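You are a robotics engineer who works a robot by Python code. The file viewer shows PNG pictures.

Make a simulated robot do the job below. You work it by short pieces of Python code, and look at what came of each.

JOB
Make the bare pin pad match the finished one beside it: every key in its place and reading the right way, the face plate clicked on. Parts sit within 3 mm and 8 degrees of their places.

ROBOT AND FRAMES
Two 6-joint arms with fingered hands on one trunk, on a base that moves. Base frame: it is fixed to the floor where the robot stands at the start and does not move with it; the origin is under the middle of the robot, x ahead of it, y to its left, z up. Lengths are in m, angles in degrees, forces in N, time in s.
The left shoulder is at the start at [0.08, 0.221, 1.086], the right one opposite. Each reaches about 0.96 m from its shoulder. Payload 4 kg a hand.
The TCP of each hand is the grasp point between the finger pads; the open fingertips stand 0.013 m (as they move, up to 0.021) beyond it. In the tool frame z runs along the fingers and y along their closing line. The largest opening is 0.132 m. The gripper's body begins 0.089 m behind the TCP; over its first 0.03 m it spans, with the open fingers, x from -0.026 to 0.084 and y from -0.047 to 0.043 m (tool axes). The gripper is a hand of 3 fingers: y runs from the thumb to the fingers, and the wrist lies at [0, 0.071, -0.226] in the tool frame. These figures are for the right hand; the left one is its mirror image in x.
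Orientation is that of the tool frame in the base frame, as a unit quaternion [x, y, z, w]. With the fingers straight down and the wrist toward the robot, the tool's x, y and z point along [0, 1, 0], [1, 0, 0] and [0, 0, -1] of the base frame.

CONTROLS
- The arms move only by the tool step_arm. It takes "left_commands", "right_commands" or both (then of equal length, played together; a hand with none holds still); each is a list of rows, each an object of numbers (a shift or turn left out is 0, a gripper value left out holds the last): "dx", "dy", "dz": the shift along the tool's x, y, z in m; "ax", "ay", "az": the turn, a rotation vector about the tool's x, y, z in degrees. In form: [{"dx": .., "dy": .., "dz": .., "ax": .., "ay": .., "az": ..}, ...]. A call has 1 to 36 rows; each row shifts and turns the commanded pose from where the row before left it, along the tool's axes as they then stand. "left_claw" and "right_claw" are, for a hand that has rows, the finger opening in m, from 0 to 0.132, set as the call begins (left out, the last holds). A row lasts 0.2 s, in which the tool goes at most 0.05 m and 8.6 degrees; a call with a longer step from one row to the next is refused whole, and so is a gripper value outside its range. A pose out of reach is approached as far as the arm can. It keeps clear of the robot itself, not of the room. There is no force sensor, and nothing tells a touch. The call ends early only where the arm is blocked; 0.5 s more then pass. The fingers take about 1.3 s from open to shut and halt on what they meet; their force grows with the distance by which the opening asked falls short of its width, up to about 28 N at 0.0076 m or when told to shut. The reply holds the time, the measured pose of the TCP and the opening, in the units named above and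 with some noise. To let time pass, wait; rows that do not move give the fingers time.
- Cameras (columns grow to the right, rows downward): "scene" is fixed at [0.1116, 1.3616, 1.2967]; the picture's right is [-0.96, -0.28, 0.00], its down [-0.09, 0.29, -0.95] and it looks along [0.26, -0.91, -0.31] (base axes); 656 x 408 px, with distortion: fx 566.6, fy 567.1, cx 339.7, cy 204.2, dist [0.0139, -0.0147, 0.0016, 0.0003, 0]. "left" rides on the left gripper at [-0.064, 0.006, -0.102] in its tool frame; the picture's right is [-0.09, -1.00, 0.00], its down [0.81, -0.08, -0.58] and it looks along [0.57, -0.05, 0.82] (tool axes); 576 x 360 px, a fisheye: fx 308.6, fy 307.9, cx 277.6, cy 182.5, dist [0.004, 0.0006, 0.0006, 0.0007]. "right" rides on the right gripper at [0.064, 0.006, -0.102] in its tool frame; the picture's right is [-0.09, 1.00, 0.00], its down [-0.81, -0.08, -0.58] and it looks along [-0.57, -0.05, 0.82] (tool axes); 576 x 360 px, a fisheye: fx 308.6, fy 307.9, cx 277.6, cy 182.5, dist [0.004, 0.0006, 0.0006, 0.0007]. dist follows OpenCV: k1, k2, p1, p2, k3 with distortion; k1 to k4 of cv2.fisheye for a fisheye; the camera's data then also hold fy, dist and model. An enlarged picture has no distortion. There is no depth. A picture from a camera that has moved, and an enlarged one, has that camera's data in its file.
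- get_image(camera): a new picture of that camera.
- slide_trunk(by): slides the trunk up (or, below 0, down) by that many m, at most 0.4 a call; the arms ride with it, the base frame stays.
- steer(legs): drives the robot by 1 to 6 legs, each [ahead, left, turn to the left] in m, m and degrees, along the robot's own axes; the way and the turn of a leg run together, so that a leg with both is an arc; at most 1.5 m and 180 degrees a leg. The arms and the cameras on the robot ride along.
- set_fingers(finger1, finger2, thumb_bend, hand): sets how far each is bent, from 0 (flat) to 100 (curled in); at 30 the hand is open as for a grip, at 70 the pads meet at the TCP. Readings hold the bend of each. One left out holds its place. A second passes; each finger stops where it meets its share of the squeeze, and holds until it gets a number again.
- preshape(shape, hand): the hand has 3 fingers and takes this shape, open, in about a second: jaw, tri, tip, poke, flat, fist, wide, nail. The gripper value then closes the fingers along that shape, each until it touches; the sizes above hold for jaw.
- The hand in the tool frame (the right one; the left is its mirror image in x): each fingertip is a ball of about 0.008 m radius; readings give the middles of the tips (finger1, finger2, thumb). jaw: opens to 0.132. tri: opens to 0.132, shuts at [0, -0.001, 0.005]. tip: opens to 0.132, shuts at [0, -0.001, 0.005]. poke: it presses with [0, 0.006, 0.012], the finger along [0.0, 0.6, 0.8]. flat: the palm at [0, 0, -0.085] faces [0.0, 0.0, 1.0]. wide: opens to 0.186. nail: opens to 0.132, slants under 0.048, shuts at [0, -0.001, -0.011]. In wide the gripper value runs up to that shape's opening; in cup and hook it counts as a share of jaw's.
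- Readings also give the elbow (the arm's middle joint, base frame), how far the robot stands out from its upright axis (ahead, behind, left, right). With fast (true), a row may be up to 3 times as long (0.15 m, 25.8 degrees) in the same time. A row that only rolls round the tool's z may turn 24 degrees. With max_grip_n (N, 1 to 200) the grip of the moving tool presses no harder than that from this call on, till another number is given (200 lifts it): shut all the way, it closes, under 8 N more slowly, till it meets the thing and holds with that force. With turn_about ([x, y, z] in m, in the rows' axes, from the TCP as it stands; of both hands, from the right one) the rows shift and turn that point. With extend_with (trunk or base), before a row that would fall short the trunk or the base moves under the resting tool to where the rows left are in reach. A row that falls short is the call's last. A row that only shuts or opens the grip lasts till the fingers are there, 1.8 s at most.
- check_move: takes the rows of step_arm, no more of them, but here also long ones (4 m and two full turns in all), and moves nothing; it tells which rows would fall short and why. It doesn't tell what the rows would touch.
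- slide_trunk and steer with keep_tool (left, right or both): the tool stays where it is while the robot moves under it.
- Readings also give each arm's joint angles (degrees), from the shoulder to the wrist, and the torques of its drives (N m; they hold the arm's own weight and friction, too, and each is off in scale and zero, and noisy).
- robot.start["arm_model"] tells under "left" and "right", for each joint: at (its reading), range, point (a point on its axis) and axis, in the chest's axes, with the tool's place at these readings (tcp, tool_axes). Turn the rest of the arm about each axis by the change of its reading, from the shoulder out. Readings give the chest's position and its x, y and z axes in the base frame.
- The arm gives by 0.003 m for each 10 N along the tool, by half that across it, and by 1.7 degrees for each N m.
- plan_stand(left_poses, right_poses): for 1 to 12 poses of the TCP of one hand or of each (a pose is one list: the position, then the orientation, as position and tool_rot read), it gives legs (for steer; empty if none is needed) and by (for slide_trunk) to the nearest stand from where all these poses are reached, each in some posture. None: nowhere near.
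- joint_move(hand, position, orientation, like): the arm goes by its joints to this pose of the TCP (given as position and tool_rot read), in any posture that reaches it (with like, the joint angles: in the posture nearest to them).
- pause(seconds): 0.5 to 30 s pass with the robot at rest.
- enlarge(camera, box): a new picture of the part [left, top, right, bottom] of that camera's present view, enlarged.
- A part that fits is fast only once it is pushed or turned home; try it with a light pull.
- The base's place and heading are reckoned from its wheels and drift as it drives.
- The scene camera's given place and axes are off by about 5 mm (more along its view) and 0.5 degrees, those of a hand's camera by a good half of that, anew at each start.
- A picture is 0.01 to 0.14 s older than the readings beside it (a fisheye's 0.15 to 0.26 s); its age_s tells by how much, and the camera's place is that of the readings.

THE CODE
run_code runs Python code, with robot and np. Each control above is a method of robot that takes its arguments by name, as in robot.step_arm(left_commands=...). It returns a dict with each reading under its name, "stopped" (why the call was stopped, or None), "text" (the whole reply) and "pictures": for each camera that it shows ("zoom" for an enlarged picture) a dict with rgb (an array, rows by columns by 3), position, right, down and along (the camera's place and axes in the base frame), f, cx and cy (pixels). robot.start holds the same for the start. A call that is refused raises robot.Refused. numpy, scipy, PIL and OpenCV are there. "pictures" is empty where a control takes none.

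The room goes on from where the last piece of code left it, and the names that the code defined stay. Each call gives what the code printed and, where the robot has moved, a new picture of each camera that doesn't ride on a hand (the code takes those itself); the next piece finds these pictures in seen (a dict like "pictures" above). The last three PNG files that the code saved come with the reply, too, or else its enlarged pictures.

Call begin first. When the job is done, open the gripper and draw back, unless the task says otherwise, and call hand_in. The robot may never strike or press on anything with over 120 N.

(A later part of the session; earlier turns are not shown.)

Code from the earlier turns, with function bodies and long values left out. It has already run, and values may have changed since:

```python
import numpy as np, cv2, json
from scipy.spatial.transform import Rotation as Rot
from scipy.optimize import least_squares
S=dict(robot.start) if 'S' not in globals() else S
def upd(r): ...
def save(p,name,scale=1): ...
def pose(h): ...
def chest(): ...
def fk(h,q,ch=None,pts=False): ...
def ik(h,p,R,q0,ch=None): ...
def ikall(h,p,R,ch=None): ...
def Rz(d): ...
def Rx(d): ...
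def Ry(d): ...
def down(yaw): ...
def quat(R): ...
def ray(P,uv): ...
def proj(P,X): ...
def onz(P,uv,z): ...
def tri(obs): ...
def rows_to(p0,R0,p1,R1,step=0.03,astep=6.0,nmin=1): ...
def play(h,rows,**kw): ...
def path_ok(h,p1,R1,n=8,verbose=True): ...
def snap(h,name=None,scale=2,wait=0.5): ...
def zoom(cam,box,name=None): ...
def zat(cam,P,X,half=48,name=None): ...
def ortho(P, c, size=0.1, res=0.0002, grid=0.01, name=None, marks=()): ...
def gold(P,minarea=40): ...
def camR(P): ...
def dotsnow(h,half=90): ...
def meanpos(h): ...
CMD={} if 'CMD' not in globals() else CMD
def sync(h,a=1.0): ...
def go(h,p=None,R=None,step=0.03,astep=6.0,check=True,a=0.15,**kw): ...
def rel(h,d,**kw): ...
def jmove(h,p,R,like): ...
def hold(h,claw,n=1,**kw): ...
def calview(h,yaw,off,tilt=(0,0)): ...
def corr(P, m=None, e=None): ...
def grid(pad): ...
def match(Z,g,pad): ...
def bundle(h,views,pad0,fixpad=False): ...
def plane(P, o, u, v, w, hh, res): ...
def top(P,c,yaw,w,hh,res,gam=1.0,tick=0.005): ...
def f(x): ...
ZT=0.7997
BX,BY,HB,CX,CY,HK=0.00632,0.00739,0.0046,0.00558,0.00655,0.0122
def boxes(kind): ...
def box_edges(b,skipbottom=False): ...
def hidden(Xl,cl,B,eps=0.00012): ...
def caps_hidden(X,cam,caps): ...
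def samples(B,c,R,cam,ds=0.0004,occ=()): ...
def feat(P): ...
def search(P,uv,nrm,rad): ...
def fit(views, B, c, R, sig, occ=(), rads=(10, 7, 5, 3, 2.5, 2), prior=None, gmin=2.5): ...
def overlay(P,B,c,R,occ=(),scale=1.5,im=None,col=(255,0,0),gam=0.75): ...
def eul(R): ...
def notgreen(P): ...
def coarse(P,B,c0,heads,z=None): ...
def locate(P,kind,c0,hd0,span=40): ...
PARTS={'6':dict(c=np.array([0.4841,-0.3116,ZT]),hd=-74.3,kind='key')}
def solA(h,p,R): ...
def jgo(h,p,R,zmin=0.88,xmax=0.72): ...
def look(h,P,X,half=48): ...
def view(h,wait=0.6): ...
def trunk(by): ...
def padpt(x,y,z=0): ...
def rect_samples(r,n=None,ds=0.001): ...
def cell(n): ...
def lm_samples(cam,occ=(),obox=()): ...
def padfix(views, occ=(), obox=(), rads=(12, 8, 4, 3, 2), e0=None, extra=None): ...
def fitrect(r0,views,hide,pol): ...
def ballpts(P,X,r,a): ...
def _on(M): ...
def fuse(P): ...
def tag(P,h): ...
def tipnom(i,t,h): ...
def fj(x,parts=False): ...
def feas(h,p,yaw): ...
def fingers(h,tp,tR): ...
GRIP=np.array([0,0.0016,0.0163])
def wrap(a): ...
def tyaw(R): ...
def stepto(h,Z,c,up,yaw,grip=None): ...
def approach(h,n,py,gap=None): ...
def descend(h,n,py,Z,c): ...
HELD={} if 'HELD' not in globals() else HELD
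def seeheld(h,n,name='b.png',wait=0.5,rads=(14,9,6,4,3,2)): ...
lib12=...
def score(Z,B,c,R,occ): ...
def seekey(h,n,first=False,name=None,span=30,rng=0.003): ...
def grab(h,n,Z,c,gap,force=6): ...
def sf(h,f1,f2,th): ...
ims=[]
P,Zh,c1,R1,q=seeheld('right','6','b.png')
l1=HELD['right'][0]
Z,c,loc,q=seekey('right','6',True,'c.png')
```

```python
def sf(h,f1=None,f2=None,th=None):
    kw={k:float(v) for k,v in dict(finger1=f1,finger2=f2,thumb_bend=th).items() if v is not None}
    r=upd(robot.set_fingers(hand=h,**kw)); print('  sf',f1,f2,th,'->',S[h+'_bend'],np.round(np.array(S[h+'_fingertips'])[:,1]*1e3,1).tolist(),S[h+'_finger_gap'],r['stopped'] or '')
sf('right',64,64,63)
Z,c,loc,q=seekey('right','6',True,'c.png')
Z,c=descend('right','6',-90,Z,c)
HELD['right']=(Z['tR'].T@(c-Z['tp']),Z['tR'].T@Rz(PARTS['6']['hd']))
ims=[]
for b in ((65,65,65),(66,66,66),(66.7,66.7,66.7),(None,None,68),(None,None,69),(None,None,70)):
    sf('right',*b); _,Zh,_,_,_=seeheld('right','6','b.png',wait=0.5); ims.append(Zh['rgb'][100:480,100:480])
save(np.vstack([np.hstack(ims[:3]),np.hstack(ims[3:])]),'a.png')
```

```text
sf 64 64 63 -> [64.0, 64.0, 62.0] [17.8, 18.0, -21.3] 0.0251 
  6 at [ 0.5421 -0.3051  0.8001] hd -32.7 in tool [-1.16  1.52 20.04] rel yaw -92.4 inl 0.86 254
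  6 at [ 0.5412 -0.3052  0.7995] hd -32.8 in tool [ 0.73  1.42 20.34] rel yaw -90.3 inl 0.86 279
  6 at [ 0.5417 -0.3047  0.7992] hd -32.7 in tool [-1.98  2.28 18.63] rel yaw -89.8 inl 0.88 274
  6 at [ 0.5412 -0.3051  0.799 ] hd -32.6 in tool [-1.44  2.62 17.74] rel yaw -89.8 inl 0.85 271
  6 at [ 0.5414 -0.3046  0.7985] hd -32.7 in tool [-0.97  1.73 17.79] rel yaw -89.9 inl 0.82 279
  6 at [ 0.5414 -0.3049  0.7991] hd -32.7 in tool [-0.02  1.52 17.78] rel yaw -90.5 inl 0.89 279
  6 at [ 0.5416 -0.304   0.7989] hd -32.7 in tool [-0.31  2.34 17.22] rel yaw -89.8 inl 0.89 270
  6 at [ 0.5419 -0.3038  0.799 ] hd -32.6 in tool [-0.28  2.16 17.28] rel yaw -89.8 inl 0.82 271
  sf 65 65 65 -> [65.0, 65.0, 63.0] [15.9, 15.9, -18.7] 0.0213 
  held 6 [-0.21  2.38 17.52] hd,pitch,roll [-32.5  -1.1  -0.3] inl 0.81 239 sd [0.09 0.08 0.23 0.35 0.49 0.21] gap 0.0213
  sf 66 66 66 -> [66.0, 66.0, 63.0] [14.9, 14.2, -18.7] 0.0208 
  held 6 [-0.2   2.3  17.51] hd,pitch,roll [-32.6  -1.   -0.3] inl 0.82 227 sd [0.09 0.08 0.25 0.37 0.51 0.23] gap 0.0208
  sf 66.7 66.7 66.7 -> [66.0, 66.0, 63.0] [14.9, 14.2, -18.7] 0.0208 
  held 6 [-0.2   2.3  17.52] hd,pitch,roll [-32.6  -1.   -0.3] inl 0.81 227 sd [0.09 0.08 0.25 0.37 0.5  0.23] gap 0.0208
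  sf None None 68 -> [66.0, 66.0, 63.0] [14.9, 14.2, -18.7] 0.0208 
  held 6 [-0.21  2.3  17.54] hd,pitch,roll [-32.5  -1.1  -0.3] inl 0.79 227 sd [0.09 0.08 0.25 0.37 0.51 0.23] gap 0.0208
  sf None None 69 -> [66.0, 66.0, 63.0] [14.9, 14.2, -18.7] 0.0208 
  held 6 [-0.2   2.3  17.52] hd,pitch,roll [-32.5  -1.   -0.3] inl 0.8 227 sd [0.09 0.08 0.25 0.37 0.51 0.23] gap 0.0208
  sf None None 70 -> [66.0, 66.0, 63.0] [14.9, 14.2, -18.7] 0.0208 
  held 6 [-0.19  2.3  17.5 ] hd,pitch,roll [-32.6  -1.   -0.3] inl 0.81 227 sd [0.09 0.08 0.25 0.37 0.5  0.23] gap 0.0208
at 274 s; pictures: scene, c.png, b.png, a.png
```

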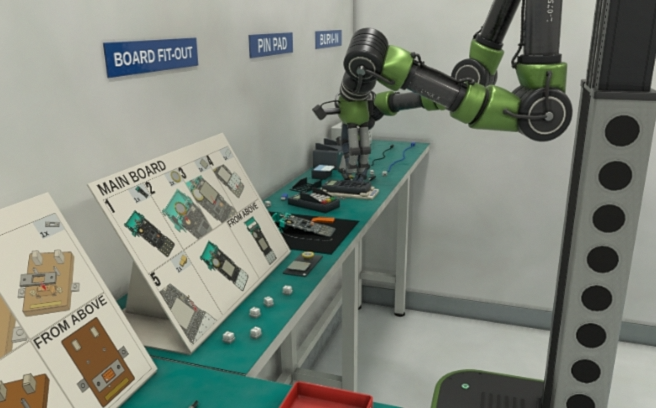

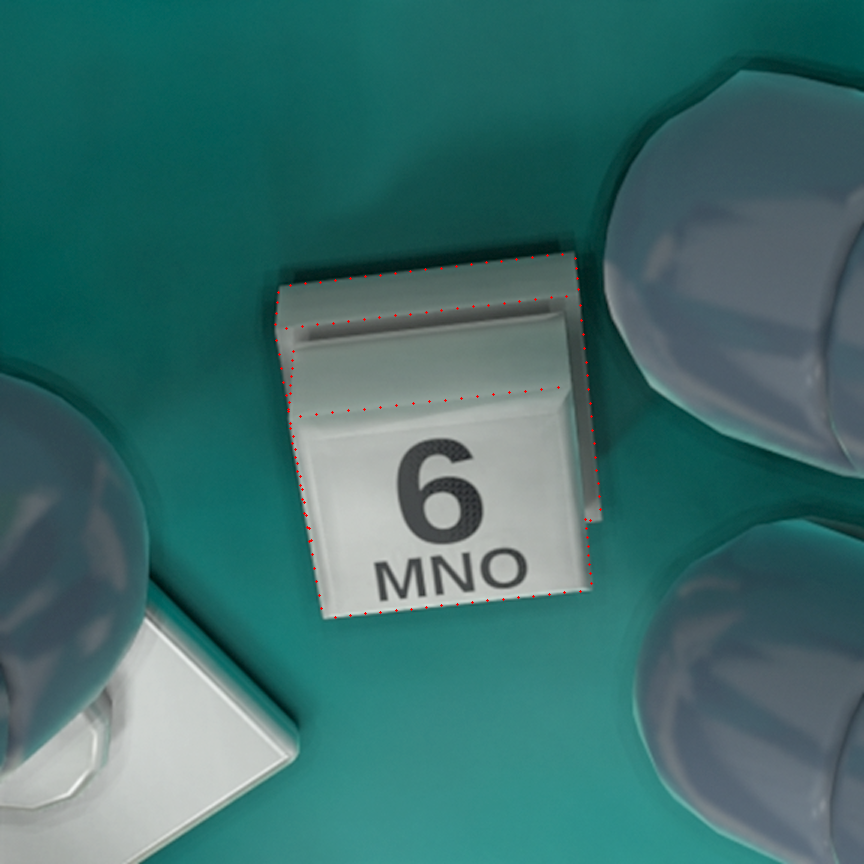

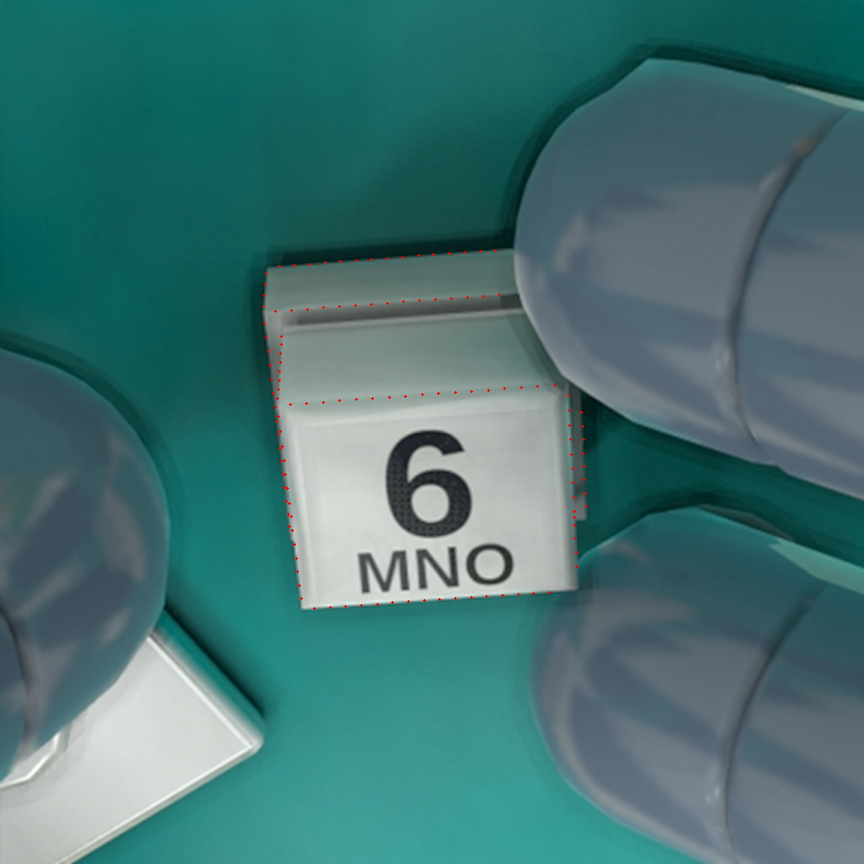

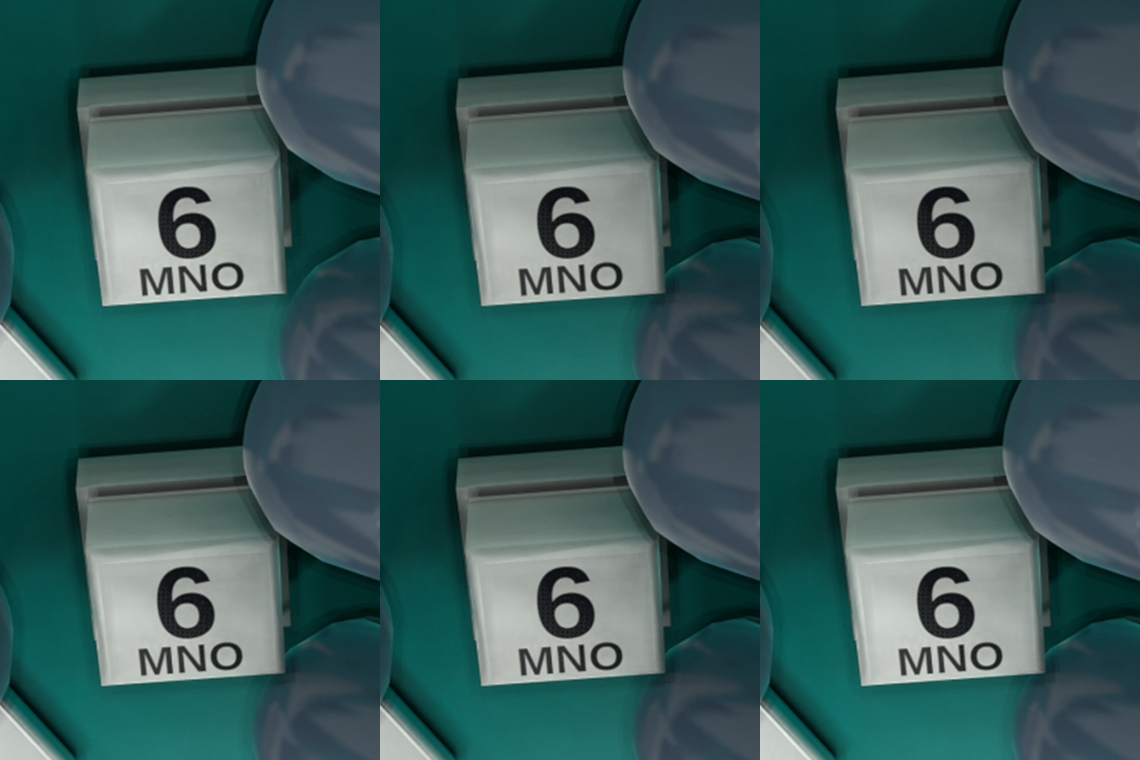

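```python
print('cmd',CMD['right'][0],'meas',pose('right')[0])
sf('right',62,62,63)
go('right',np.r_[CMD['right'][0][:2],pose('right')[0][2]+0.008],step=0.005,a=0,check=False)
Z,c,loc,q=seekey('right','6',True,'c.png'); print('cmd',CMD['right'][0],'meas',Z['tp'])
CMD['right']=(Z['tp'].copy(),Z['tR'].copy())
sf('right',60,60,65)
Z,c,loc,q=seekey('right','6',True,'c.png')
yw=PARTS['6']['hd']-90
stepto('right',Z,c,0.0022,yw); Z,c,loc,q=seekey('right','6',False,'c.png')
d=down(yw)[:,1]
rel('right',d*0.006,step=0.002); Z,c,loc,q=seekey('right','6',True,'c.png',rng=0.004)
```

```text
cmd [ 0.5377 -0.3033  0.809 ] meas [ 0.5436 -0.3016  0.8165]
  sf 62 62 63 -> [62.0, 62.0, 62.0] [21.0, 20.8, -20.5] 0.0278 
  6 at [ 0.5423 -0.305   0.7994] hd -32.8 in tool [ 3.23 -1.61 24.37] rel yaw -89.9 inl 0.91 279
cmd [ 0.5377 -0.3033  0.8246] meas [ 0.5391 -0.3045  0.8238]
  sf 60 60 65 -> [60.0, 60.0, 65.0] [23.9, 23.8, -18.3] 0.0289 
  6 at [ 0.5422 -0.305   0.7993] hd -32.7 in tool [ 3.13 -1.55 24.25] rel yaw -89.9 inl 0.88 279
  6 at [ 0.5419 -0.3044  0.7992] hd -32.7 in tool [-0.15  2.56 18.54] rel yaw -90.0 inl 0.85 279
  6 at [ 0.5407 -0.3064  0.7988] hd -30.9 in tool [ 0.73 -2.03 18.49] rel yaw -91.7 inl 0.6 212
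at 282 s; pictures: scene, c.png
```

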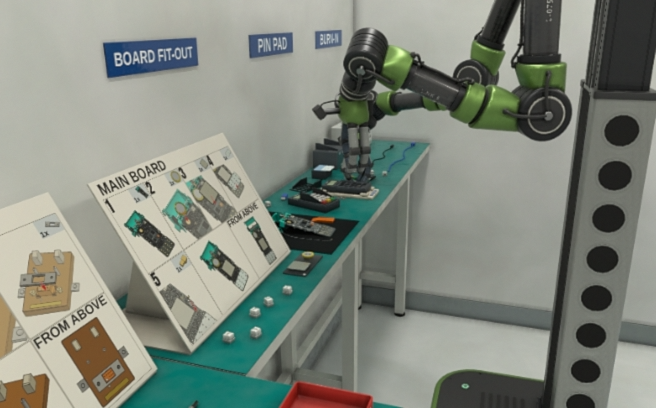

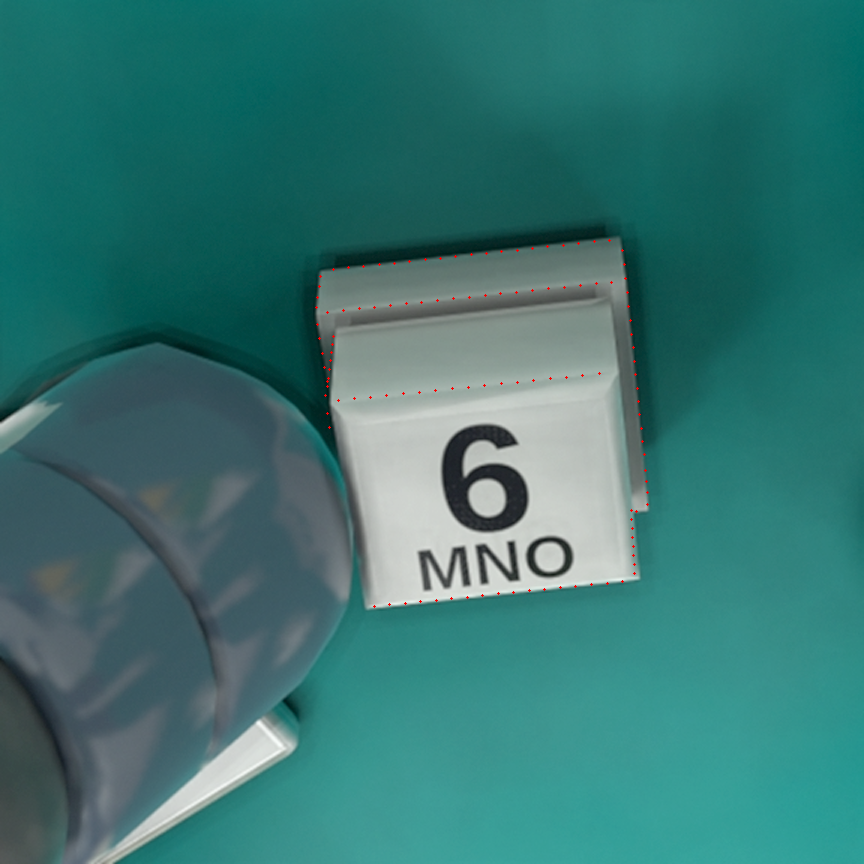

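```python
rel('right',d*0.011,step=0.002); PARTS['6']['c']=PARTS['6']['c']+d*0.011
rel('right',-d*0.003,step=0.003)
Z,c,loc,q=seekey('right','6',True,'c.png',rng=0.004)
lib12+=r'''
def descend(h,n,py,Z,c,grip=None,pre=True):
    v=PARTS[n]; grip=GRIP if grip is None else grip
    if pre: stepto(h,Z,c,0.004,v['hd']+py,grip); Z,c,loc,q=seekey(h,n); assert q['inl']>0.45
    for it in range(8):
        stepto(h,Z,c,0.0,v['hd']+py,grip,gain=1.0 if it==0 else 0.7); Z,c,loc,q=seekey(h,n,False,'a.png'); assert q['inl']>0.45
        e=loc-grip
        if Z['tp'][2]-CMD[h][0][2]>0.003: raise RuntimeError('hand does not sink')
        if abs(e[0])<0.0004 and abs(e[1])<0.0007 and abs(e[2])<0.00055: break
    return Z,c
def stepto(h,Z,c,up,yaw,grip=None,gain=1.0):
    grip=GRIP if grip is None else grip
    R=down(yaw); d=(c-R@grip+[0,0,up])-Z['tp']; dR=Rot.from_rotvec(gain*Rot.from_matrix(R@Z['tR'].T).as_rotvec()).as_matrix()
    go(h,CMD[h][0]+gain*d,dR@CMD[h][1],step=0.006 if up<0.012 else 0.015,a=0,check=False)
def sf(h,f1=None,f2=None,th=None):
    kw={k:float(v) for k,v in dict(finger1=f1,finger2=f2,thumb_bend=th).items() if v is not None}
    r=upd(robot.set_fingers(hand=h,**kw)); print('  sf',f1,f2,th,'->',S[h+'_bend'],np.round(np.array(S[h+'_fingertips'])[:,1]*1e3,1).tolist(),S[h+'_finger_gap'],r['stopped'] or '')
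'''
open('lib12.py','w').write(lib12); exec(lib12)
sf('right',64,64,63)
Z,c=descend('right','6',-90,Z,c)
HELD['right']=(Z['tR'].T@(c-Z['tp']),Z['tR'].T@Rz(PARTS['6']['hd']))
ims=[]
for b in ((65,65,65),(66,66,66),(66.7,66.7,66.7),(None,None,68),(None,None,69),(None,None,70)):
    sf('right',*b); _,Zh,_,_,_=seeheld('right','6','b.png',wait=0.5); ims.append(Zh['rgb'][100:480,100:480])
save(np.vstack([np.hstack(ims[:3]),np.hstack(ims[3:])]),'a.png')
```

```text
6 at [ 0.5361 -0.3154  0.7995] hd -27.4 in tool [ 0.53 -1.2  18.57] rel yaw -95.3 inl 0.92 221
  sf 64 64 63 -> [64.0, 64.0, 64.0] [17.1, 18.0, -20.5] 0.0259 
  6 at [ 0.5352 -0.3147  0.7993] hd -27.5 in tool [ 0.77  1.44 21.16] rel yaw -90.2 inl 0.87 270
  6 at [ 0.5351 -0.3144  0.7991] hd -27.5 in tool [-0.08  1.76 15.04] rel yaw -89.7 inl 0.8 270
  6 at [ 0.5359 -0.3149  0.7992] hd -27.5 in tool [ 0.23  1.55 16.03] rel yaw -90.0 inl 0.85 271
  sf 65 65 65 -> [65.0, 65.0, 65.0] [15.8, 15.8, -18.1] 0.0205 
  held 6 [ 0.18  1.5  16.31] hd,pitch,roll [-27.5  -1.   -0. ] inl 0.87 255 sd [0.08 0.06 0.19 0.29 0.48 0.19] gap 0.0205
  sf 66 66 66 -> [66.0, 66.0, 66.0] [14.1, 13.8, -15.6] 0.0173 
  held 6 [ 0.19  1.45 16.27] hd,pitch,roll [-27.4  -0.9  -0. ] inl 0.87 230 sd [0.09 0.07 0.22 0.3  0.5  0.2 ] gap 0.0173
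  sf 66.7 66.7 66.7 -> [66.0, 66.0, 66.0] [14.1, 13.8, -15.6] 0.0173 
  held 6 [ 0.18  1.45 16.25] hd,pitch,roll [-27.4  -0.9   0. ] inl 0.88 230 sd [0.09 0.07 0.22 0.3  0.5  0.2 ] gap 0.0173
  sf None None 68 -> [66.0, 66.0, 68.0] [14.1, 13.8, -12.8] 0.0148 
  held 6 [-0.26  1.2  17.01] hd,pitch,roll [-28.2  -2.3   4.1] inl 0.65 172 sd [0.15 0.1  0.34 0.51 0.58 0.35] gap 0.0148
  sf None None 69 -> [66.0, 66.0, 68.0] [14.9, 13.8, -10.7] 0.0129 
  held 6 [-0.7   2.37 16.42] hd,pitch,roll [-24.   -2.1   6.1] inl 0.81 130 sd [0.14 0.1  0.36 0.44 0.66 0.35] gap 0.0128
  sf None None 70 -> [65.0, 66.0, 70.0] [14.9, 14.9, -9.3] 0.0123 
  held 6 [-0.58  4.29 16.95] hd,pitch,roll [-23.4  -2.7   1.4] inl 0.81 132 sd [0.15 0.1  0.38 0.45 0.69 0.41] gap 0.0122
at 298 s; pictures: scene, c.png, b.png, a.png
```

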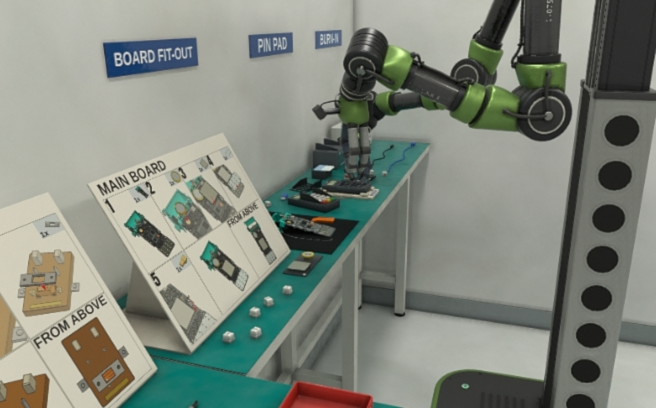

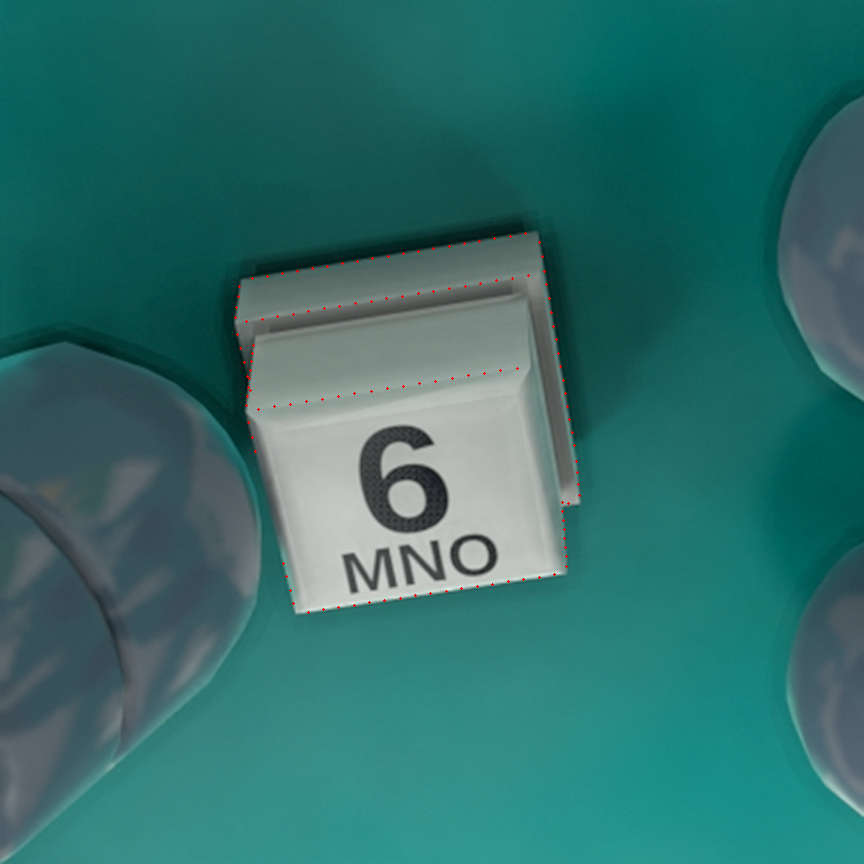

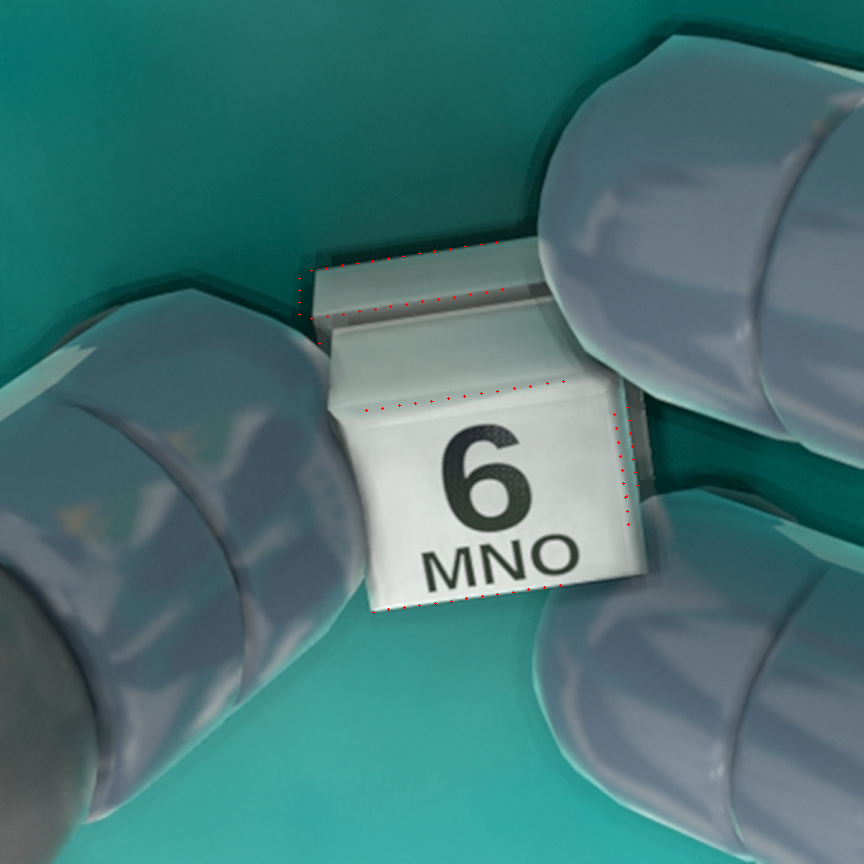

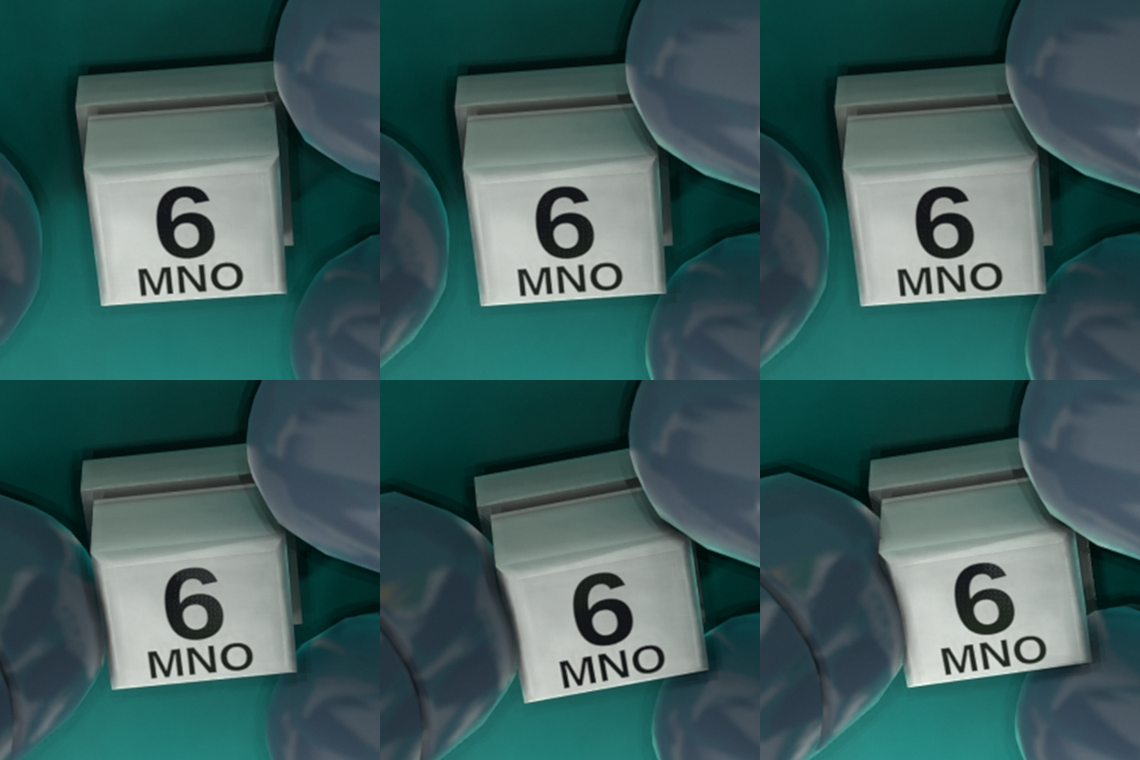

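```python
lib13=r'''
TPL={} if 'TPL' not in globals() else TPL
TR=0.00006
def gmag(im):
    g=cv2.GaussianBlur(im.astype(np.float32).mean(2),(0,0),1.3); g=np.hypot(cv2.Sobel(g,cv2.CV_32F,1,0),cv2.Sobel(g,cv2.CV_32F,0,1))
    return cv2.GaussianBlur(np.sqrt(g+1),(0,0),0.8)
def face(Z,c,R,w,hh): return plane(Z,c+R@np.array([0,0,HK+0.0002]),-R[:,1],R[:,0],w,hh,TR)
def tsize(n): return (0.0102 if PARTS[n]['kind']=='key' else 0.0462),0.0096
def maketpl(n,Z,c,R): TPL[n]=face(Z,c,R,*tsize(n))
def letter(Z,n,c,R,span=12,m=0.003):
    w,hh=tsize(n); Tm=gmag(TPL[n]); best=[]
    def at(a):
        im=gmag(face(Z,c,R@Rz(a),w+2*m,hh+2*m)); r=cv2.matchTemplate(im,Tm,cv2.TM_CCOEFF_NORMED); _,mx,_,(x,y)=cv2.minMaxLoc(r)
        def sub(a,b,c_): d=a-2*b+c_; return 0.5*(a-c_)/d if d<0 else 0
        dx=sub(r[y,x-1],r[y,x],r[y,x+1]) if 0<x<r.shape[1]-1 else 0; dy=sub(r[y-1,x],r[y,x],r[y+1,x]) if 0<y<r.shape[0]-1 else 0
        return mx,a,(x+dx-(r.shape[1]-1)/2)*TR,(y+dy-(r.shape[0]-1)/2)*TR
    b=max(at(a) for a in np.arange(-span,span+0.1,2.0)); b=max(at(a) for a in b[1]+np.arange(-1.5,1.6,0.25))
    R2=R@Rz(b[1]); return c+R2@np.array([-b[3],-b[2],0]),R2,b[0]
def fit2(views,n,c,R,sig,occ=(),rads=(10,7,5,3,2.5,2),prior=None,span=12,m=0.003,obox=()):
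    B=boxes(PARTS[n]['kind']); c=np.array(c,float); cp,Rp=(c.copy(),R.copy()) if prior is None else prior; sg=np.r_[sig[:3],np.radians(sig[3:])]
    c,R,ncc=letter(views[0],n,c,R,span,m); ey=0.003 if PARTS[n]['kind']=='key' else 0.018
    LP=np.array([[a*0.003,b*ey,HK+0.0002] for a in (-1,1) for b in (-1,1)])
    for it,rad in enumerate(rads):
        if it in (0,3):
            cl,Rl,ncc=letter(views[0],n,c,R,2,0.001); Luv=proj(views[0],cl+LP@Rl.T); lw=(1.0 if ncc>0.5 else 0.0)
        D=[]
        for P in views:
            XS,TS,WS=samples(B,c,R,np.array(P['position']),occ=occ)
            uv=proj(P,c+XS@R.T); t=proj(P,c+(XS+TS*1e-4)@R.T)-uv; t/=np.linalg.norm(t,axis=1)[:,None]+1e-12
            nn=np.c_[-t[:,1],t[:,0]]; d,g=search(P,uv,nn,rad); D.append((P,XS,uv+nn*d[:,None],nn,WS*np.clip((g-2.5)/6,0,1)))
        def f(x):
            cc=c+x[:3]; RR=Rot.from_rotvec(x[3:]).as_matrix()@R
            r=np.concatenate([w*((proj(P,cc+XS@RR.T)-tg)*nn).sum(1) for P,XS,tg,nn,w in D]); s_=max(0.6,rad/4); r=np.sign(r)*s_*np.sqrt(np.log1p((r/s_)**2))
            return np.r_[r/2.0,lw*(proj(views[0],cc+LP@RR.T)-Luv).ravel()/0.8,(cc-cp)/sg[:3],Rot.from_matrix(RR@Rp.T).as_rotvec()/sg[3:]]
        s=least_squares(f,np.zeros(6),x_scale=[1e-3]*3+[0.1]*3); c=c+s.x[:3]; R=Rot.from_rotvec(s.x[3:]).as_matrix()@R
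    res=np.concatenate([((proj(P,c+XS@R.T)-tg)*nn).sum(1) for P,XS,tg,nn,w in D]); w=np.concatenate([d[4] for d in D])
    return c,R,dict(inl=round(float(np.mean((np.abs(res)<1.0)&(w>0.1))),2),n=len(res),ncc=round(ncc,2),sd=np.sqrt(np.diag(np.linalg.inv(s.jac.T@s.jac)))*np.r_[[1e3]*3,[57.3]*3])
def tight(occ):
    return [(c,r-0.0008) for c,r in occ]
def seeheld(h,n,name='b.png',wait=0.5,rads=(14,9,6,4,3,2),span=12,m=0.004):
    v=PARTS[n]; B=boxes(v['kind']); P=view(h,wait); cl,Rl=HELD[h]
    Z=look(h,P,P['tp']+P['tR']@(cl-[0,0,0.007]),48 if v['kind']=='key' else 84); tp,tR=Z['tp'],Z['tR']; occ=tight(fingers(h,tp,tR))
    c,R,q=fit2([Z],n,tp+tR@cl,tR@Rl,np.array([.002,.002,.001,5,5,8]),occ=occ,rads=rads,span=span,m=m)
    HELD[h]=(tR.T@(c-tp),tR.T@R)
    if name: save(overlay(Z,B,c,R,occ),name)
    print('  held',n,np.round(HELD[h][0]*1e3,2),'hd,pitch,roll',np.round(eul(R),1),'inl',q['inl'],q['n'],'ncc',q['ncc'],'sd',np.round(q['sd'],2))
    return P,Z,c,R,q
'''
open('lib13.py','w').write(lib13); exec(lib13)
maketpl('6',Z,c,Rz(PARTS['6']['hd']))
_=seeheld('right','6','a.png',wait=0)
rel('right',[0,0,0.005],step=0.002)
P,Zh,c1,R1,q=seeheld('right','6','b.png'); l1=HELD['right'][0]
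PARTS['6'].update(c=np.r_[c1[:2],ZT],hd=eul(R1)[0])
sf('right',th=63)
Z,c,loc,q=seekey('right','6',True,'c.png'); print('kick',(loc-l1)*1e3,PARTS['6']['hd']-eul(R1)[0])
```

```text
held 6 [-0.31  5.24 16.22] hd,pitch,roll [-22.4  -0.7  -0.7] inl 0.84 152 ncc 0.97 sd [0.12 0.07 0.28 0.25 0.31 0.23]
  held 6 [-0.17  5.35 15.88] hd,pitch,roll [-22.4  -0.3  -0.7] inl 0.8 152 ncc 0.98 sd [0.12 0.07 0.25 0.25 0.29 0.22]
  sf None None 63 -> [66.0, 66.0, 64.0] [14.2, 14.9, -20.8] 0.0218 
  6 at [ 0.5338 -0.3193  0.7988] hd -26.2 in tool [-0.14  5.49 21.12] rel yaw -91.3 inl 0.36 169
kick [0.0224 0.1404 5.2394] 0.0
at 302 s; pictures: scene, a.png, b.png, c.png
```

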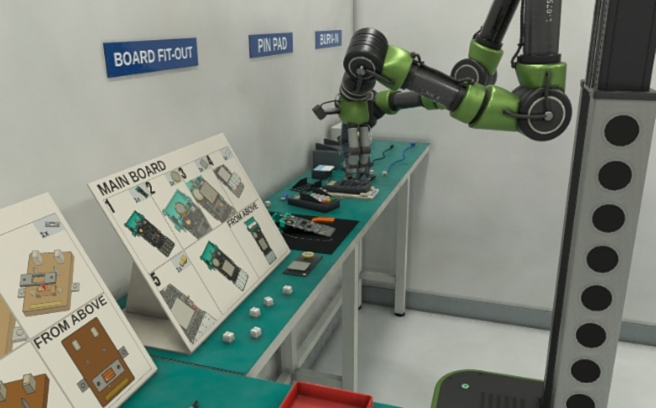

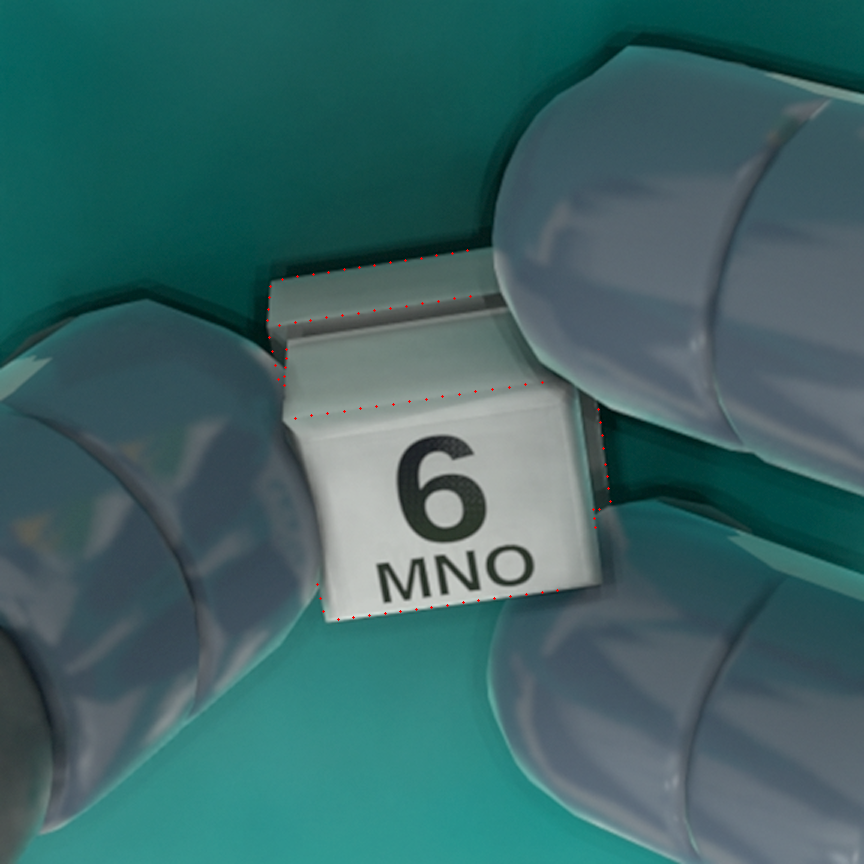

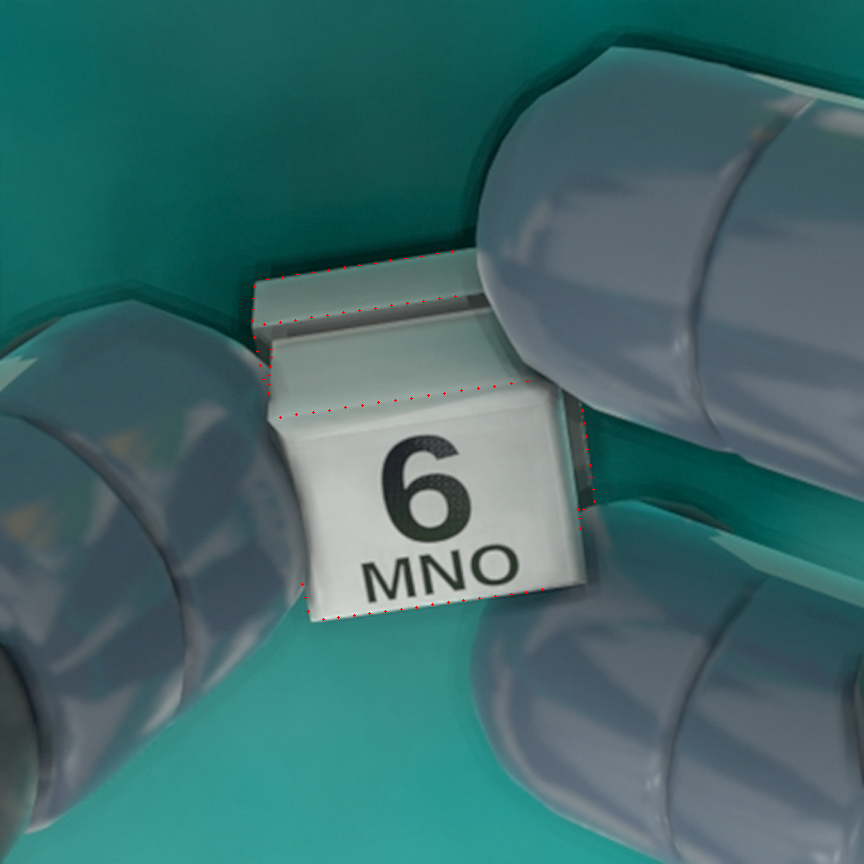

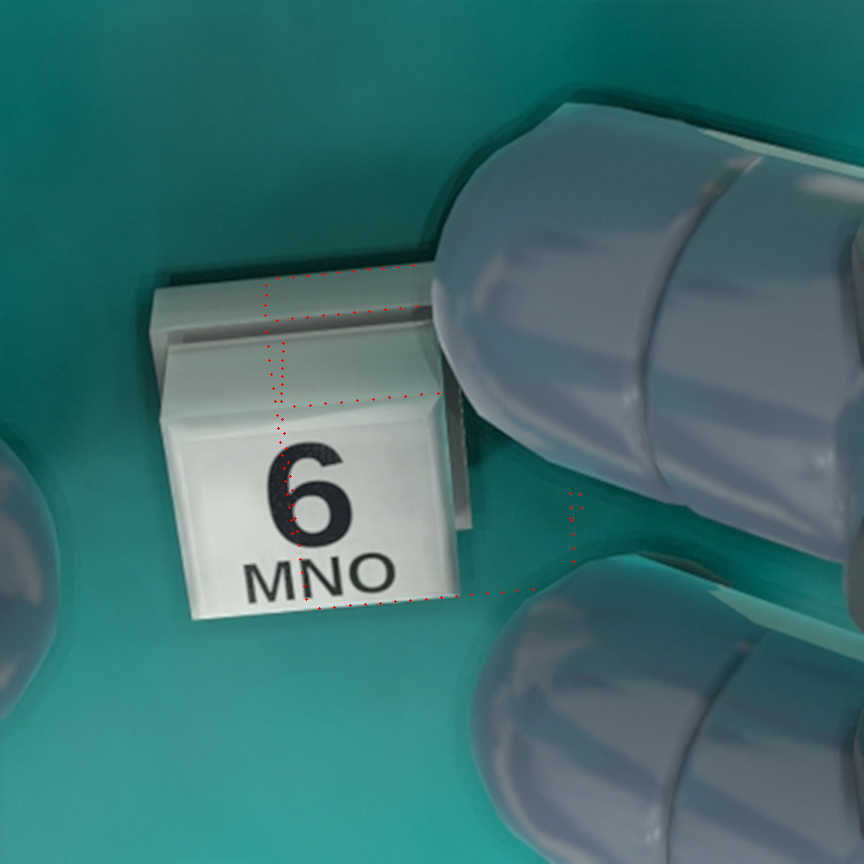

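```python
lib13+=r'''
def seekey(h,n,first=False,name=None,span=30,rng=0.003,quiet=False):
    v=PARTS[n]; B=boxes(v['kind']); P=view(h,0.5); half=48 if v['kind']=='key' else 84
    Z=look(h,P,v['c']+[0,0,0.007],half); occ=fingers(h,Z['tp'],Z['tR']); sg=np.array([.01,.01,0.0005,1e-3,1e-3,20])
    pr=(np.r_[v['c'][:2],ZT],Rz(v['hd']))
    if n in TPL: c,R,q=fit2([Z],n,v['c'],Rz(v['hd']),sg,occ=tight(occ),rads=(8,6,4,3,2),prior=pr,span=span if first else 6,m=0.008 if first else 0.003)
    else: c,R,q=fit([Z],B,v['c'],Rz(v['hd']),sg,occ=occ,rads=(24,16,10,6,4,3,2) if first else (14,9,6,4,3,2),prior=pr)
    if q['inl']<0.6:
        g=np.arange(-rng,rng+1e-5,0.001)
        C=[(score(Z,B,v['c']+[a,b,0],Rz(v['hd']+d),occ),a,b,d) for a in g for b in g for d in np.arange(-span,span+1,5)]
        for s_,a,b,d in sorted(C,reverse=True)[:5]:
            c2,R2,q2=fit([Z],B,v['c']+[a,b,0],Rz(v['hd']+d),sg,occ=occ,rads=(12,9,6,4,3,2),prior=pr)
            if q2['inl']>q['inl']: c,R,q=c2,R2,q2
    loc=Z['tR'].T@(c-Z['tp'])
    if q['inl']>0.45: v['c']=np.r_[c[:2],ZT]; v['hd']=eul(R)[0]
    if name: save(overlay(Z,B,c,R,occ),name)
    if not (quiet or QUIET) or q['inl']<0.6: print(' ',n,'at',c,'hd %.1f'%eul(R)[0],'in tool',np.round(loc*1e3,2),'rel yaw %.1f'%wrap(tyaw(Z['tR'])-eul(R)[0]),'inl',q['inl'],q['n'])
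    return Z,c,loc,q
QUIET=False
'''
open('lib13.py','w').write(lib13); exec(lib13)
def trial(h,n,py,close,release,grip=None,lift=0.006,opn=(64,64,63)):
    global QUIET
    QUIET=True
    sf(h,*opn); Z,c,loc,q=seekey(h,n,True)
    Z,c=descend(h,n,py,Z,c,grip,pre=False); QUIET=False
    HELD[h]=(Z['tR'].T@(c-Z['tp']),Z['tR'].T@Rz(PARTS[n]['hd'])); print('  before',np.round(HELD[h][0]*1e3,2),round(PARTS[n]['hd'],1))
    for b in close: sf(h,*b)
    rel(h,[0,0,lift],step=0.002)
    P,Zh,c1,R1,q=seeheld(h,n,'b.png'); l1=HELD[h][0]
    PARTS[n].update(c=np.r_[c1[:2],ZT],hd=eul(R1)[0])
    for b in release:
        if isinstance(b,float): hold(h,b); upd(robot.pause(seconds=0.5))
        else: sf(h,*b)
    Z,c,loc,q=seekey(h,n,True,'c.png',quiet=True); print('KICK',np.round((loc-l1)*1e3,2),round(PARTS[n]['hd']-eul(R1)[0],1))
trial('right','6',-90,[(66,66,65),(None,None,68.5)],[(None,None,65)])
trial('right','6',-90,[(66,66,65),(None,None,68.5)],[(64,64,66)])
trial('right','6',-90,[(67.5,67.5,68)],[(65,65,65)])
```

```text
sf 64 64 63 -> [64.0, 64.0, 64.0] [17.4, 18.3, -20.8] 0.025 
  before [-0.3   1.56 16.49] -26.3
  sf 66 66 65 -> [66.0, 66.0, 65.0] [15.0, 14.9, -18.2] 0.0195 
  sf None None 68.5 -> [66.0, 66.0, 68.0] [15.0, 14.9, -13.2] 0.0148 
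  held 6 [ 0.05  2.29 16.43] hd,pitch,roll [-24.5  -0.6   1. ] inl 0.79 203 ncc 0.99 sd [0.09 0.07 0.21 0.24 0.29 0.21]
  sf None None 65 -> [66.0, 66.0, 65.0] [15.0, 14.9, -17.0] 0.0189 
KICK [ 1.02 -1.12  5.93] -0.7
  sf 64 64 63 -> [64.0, 64.0, 63.0] [17.6, 18.8, -19.7] 0.0249 
  before [-0.2   1.26 15.86] -25.0
  sf 66 66 65 -> [66.0, 66.0, 65.0] [14.5, 15.2, -18.3] 0.0192 
  sf None None 68.5 -> [66.0, 66.0, 68.0] [14.5, 15.2, -13.0] 0.0149 
  held 6 [ 0.01  2.1  15.58] hd,pitch,roll [-23.9  -0.9   1.3] inl 0.87 216 ncc 0.99 sd [0.09 0.06 0.2  0.24 0.28 0.2 ]
  sf 64 64 66 -> [64.0, 64.0, 66.0] [17.9, 17.7, -16.2] 0.0204 
KICK [ 0.58 -0.25  7.6 ] -0.5
  sf 64 64 63 -> [64.0, 64.0, 63.0] [17.9, 17.7, -20.4] 0.0247 
  before [ 0.15  1.33 16.15] -24.4
  sf 67.5 67.5 68 -> [67.0, 67.0, 68.0] [12.4, 12.9, -10.9] 0.0132 
  held 6 [-0.2   1.29 16.31] hd,pitch,roll [-18.7  -0.4  -0.2] inl 0.69 170 ncc 0.99 sd [0.11 0.07 0.25 0.24 0.3  0.22]
  sf 65 65 65 -> [65.0, 65.0, 65.0] [15.6, 16.1, -17.7] 0.0207 
KICK [ 0.55 -0.07  5.34] -3.6
at 329 s; pictures: scene, a.png, b.png, c.png
```

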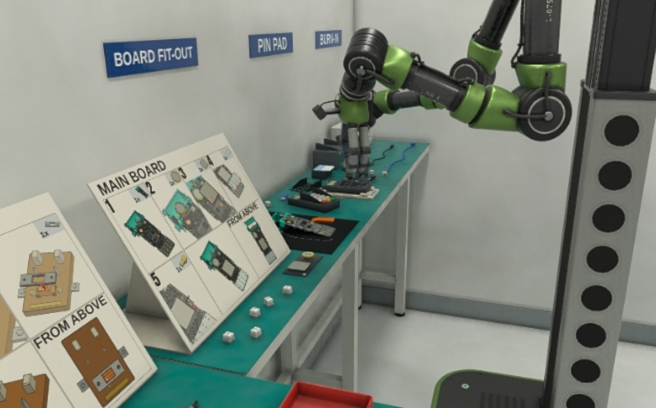

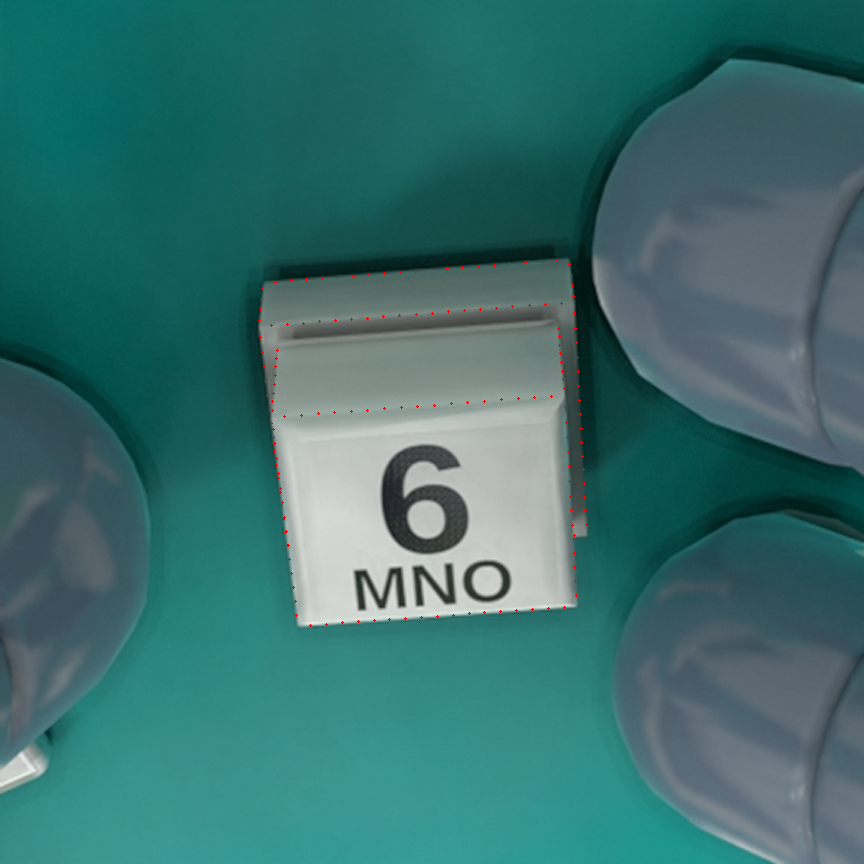

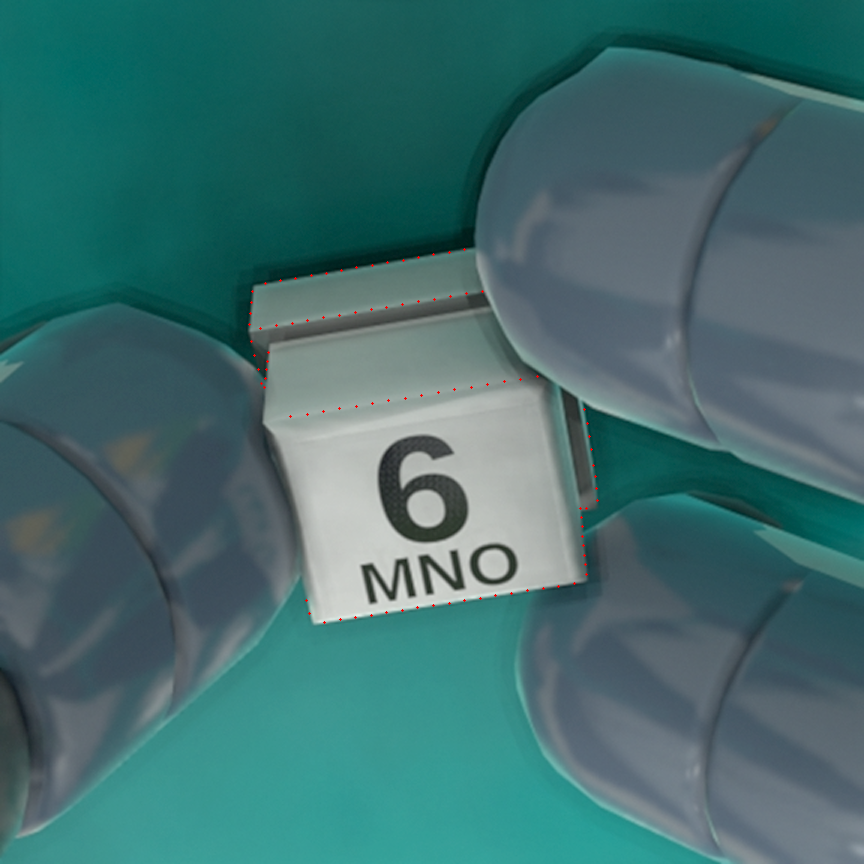

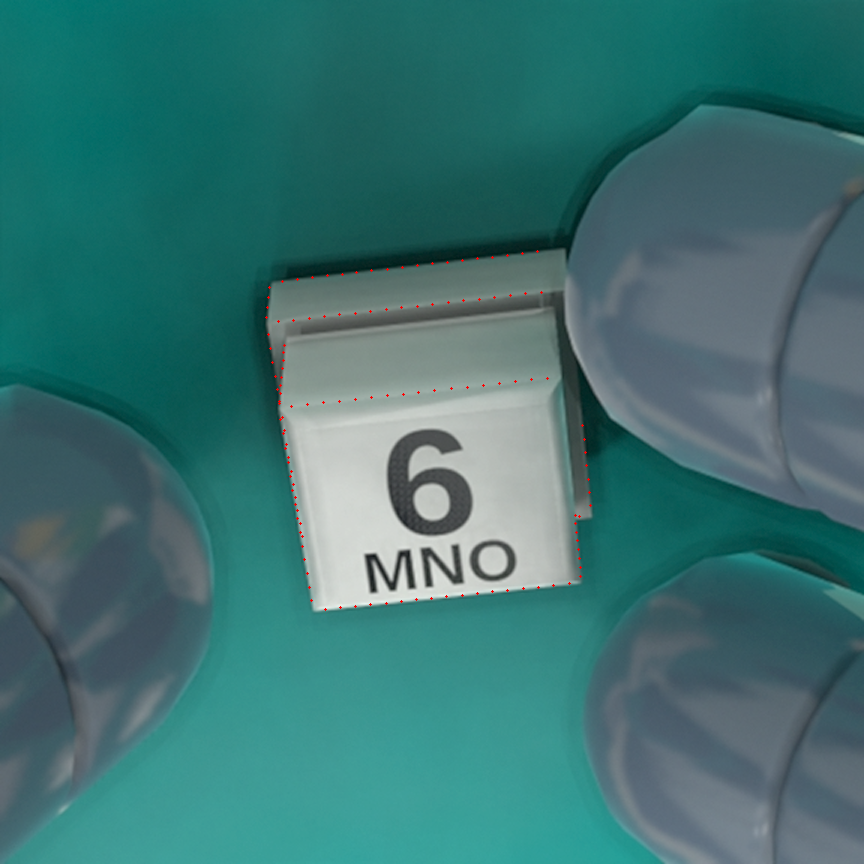

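```python
CL=[(66,66,65),(None,None,68.5)]; RL=[(64,64,66)]
trial('right','6',-90,CL,RL,grip=np.array([0,0.002,0.0163]))
trial('right','6',-90,CL,RL,grip=np.array([0,0.002,0.0180]))
trial('right','6',-90,CL,RL,grip=np.array([0,0.002,0.0180]))
```

```text
sf 64 64 63 -> [64.0, 64.0, 63.0] [17.5, 18.6, -19.8] 0.0252 
  before [ 0.25  1.54 16.01] -22.3
  sf 66 66 65 -> [66.0, 67.0, 65.0] [15.9, 13.4, -18.6] 0.0197 
  sf None None 68.5 -> [66.0, 67.0, 68.0] [15.9, 13.4, -13.1] 0.0154 
  held 6 [ 0.29  2.1  15.86] hd,pitch,roll [-21.2  -0.3   2. ] inl 0.82 246 ncc 0.99 sd [0.1  0.06 0.2  0.23 0.28 0.21]
  sf 64 64 66 -> [64.0, 64.0, 66.0] [17.3, 17.7, -16.2] 0.0198 
KICK [ 0.81 -0.24  6.32] 0.1
  sf 64 64 63 -> [64.0, 64.0, 63.0] [17.3, 17.7, -20.0] 0.0243 
  before [ 0.19  1.63 17.93] -21.1
  sf 66 66 65 -> [66.0, 66.0, 65.0] [13.7, 15.1, -17.9] 0.0193 
  sf None None 68.5 -> [66.0, 66.0, 68.0] [13.7, 15.1, -12.8] 0.0146 
  held 6 [ 0.18  2.01 17.67] hd,pitch,roll [-18.8  -0.5   1. ] inl 0.82 212 ncc 0.99 sd [0.1  0.06 0.22 0.24 0.29 0.21]
  sf 64 64 66 -> [64.0, 64.0, 66.0] [16.7, 17.8, -15.7] 0.0199 
KICK [ 0.62 -0.49  7.31] -1.5
  sf 64 64 63 -> [64.0, 64.0, 64.0] [16.7, 17.8, -20.2] 0.0246 
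  before [-0.16  1.37 18.1 ] -20.3
  sf 66 66 65 -> [66.0, 66.0, 65.0] [14.4, 15.6, -17.6] 0.0193 
  sf None None 68.5 -> [66.0, 66.0, 69.0] [14.4, 15.6, -11.9] 0.0147 
  held 6 [-0.06  2.36 17.87] hd,pitch,roll [-19.   -0.6   1.4] inl 0.8 194 ncc 0.99 sd [0.1  0.06 0.22 0.24 0.3  0.22]
  sf 64 64 66 -> [64.0, 64.0, 67.0] [17.8, 18.0, -15.5] 0.0199 
KICK [ 0.45 -0.37  5.74] -1.0
at 355 s; pictures: scene, a.png, b.png, c.png
```

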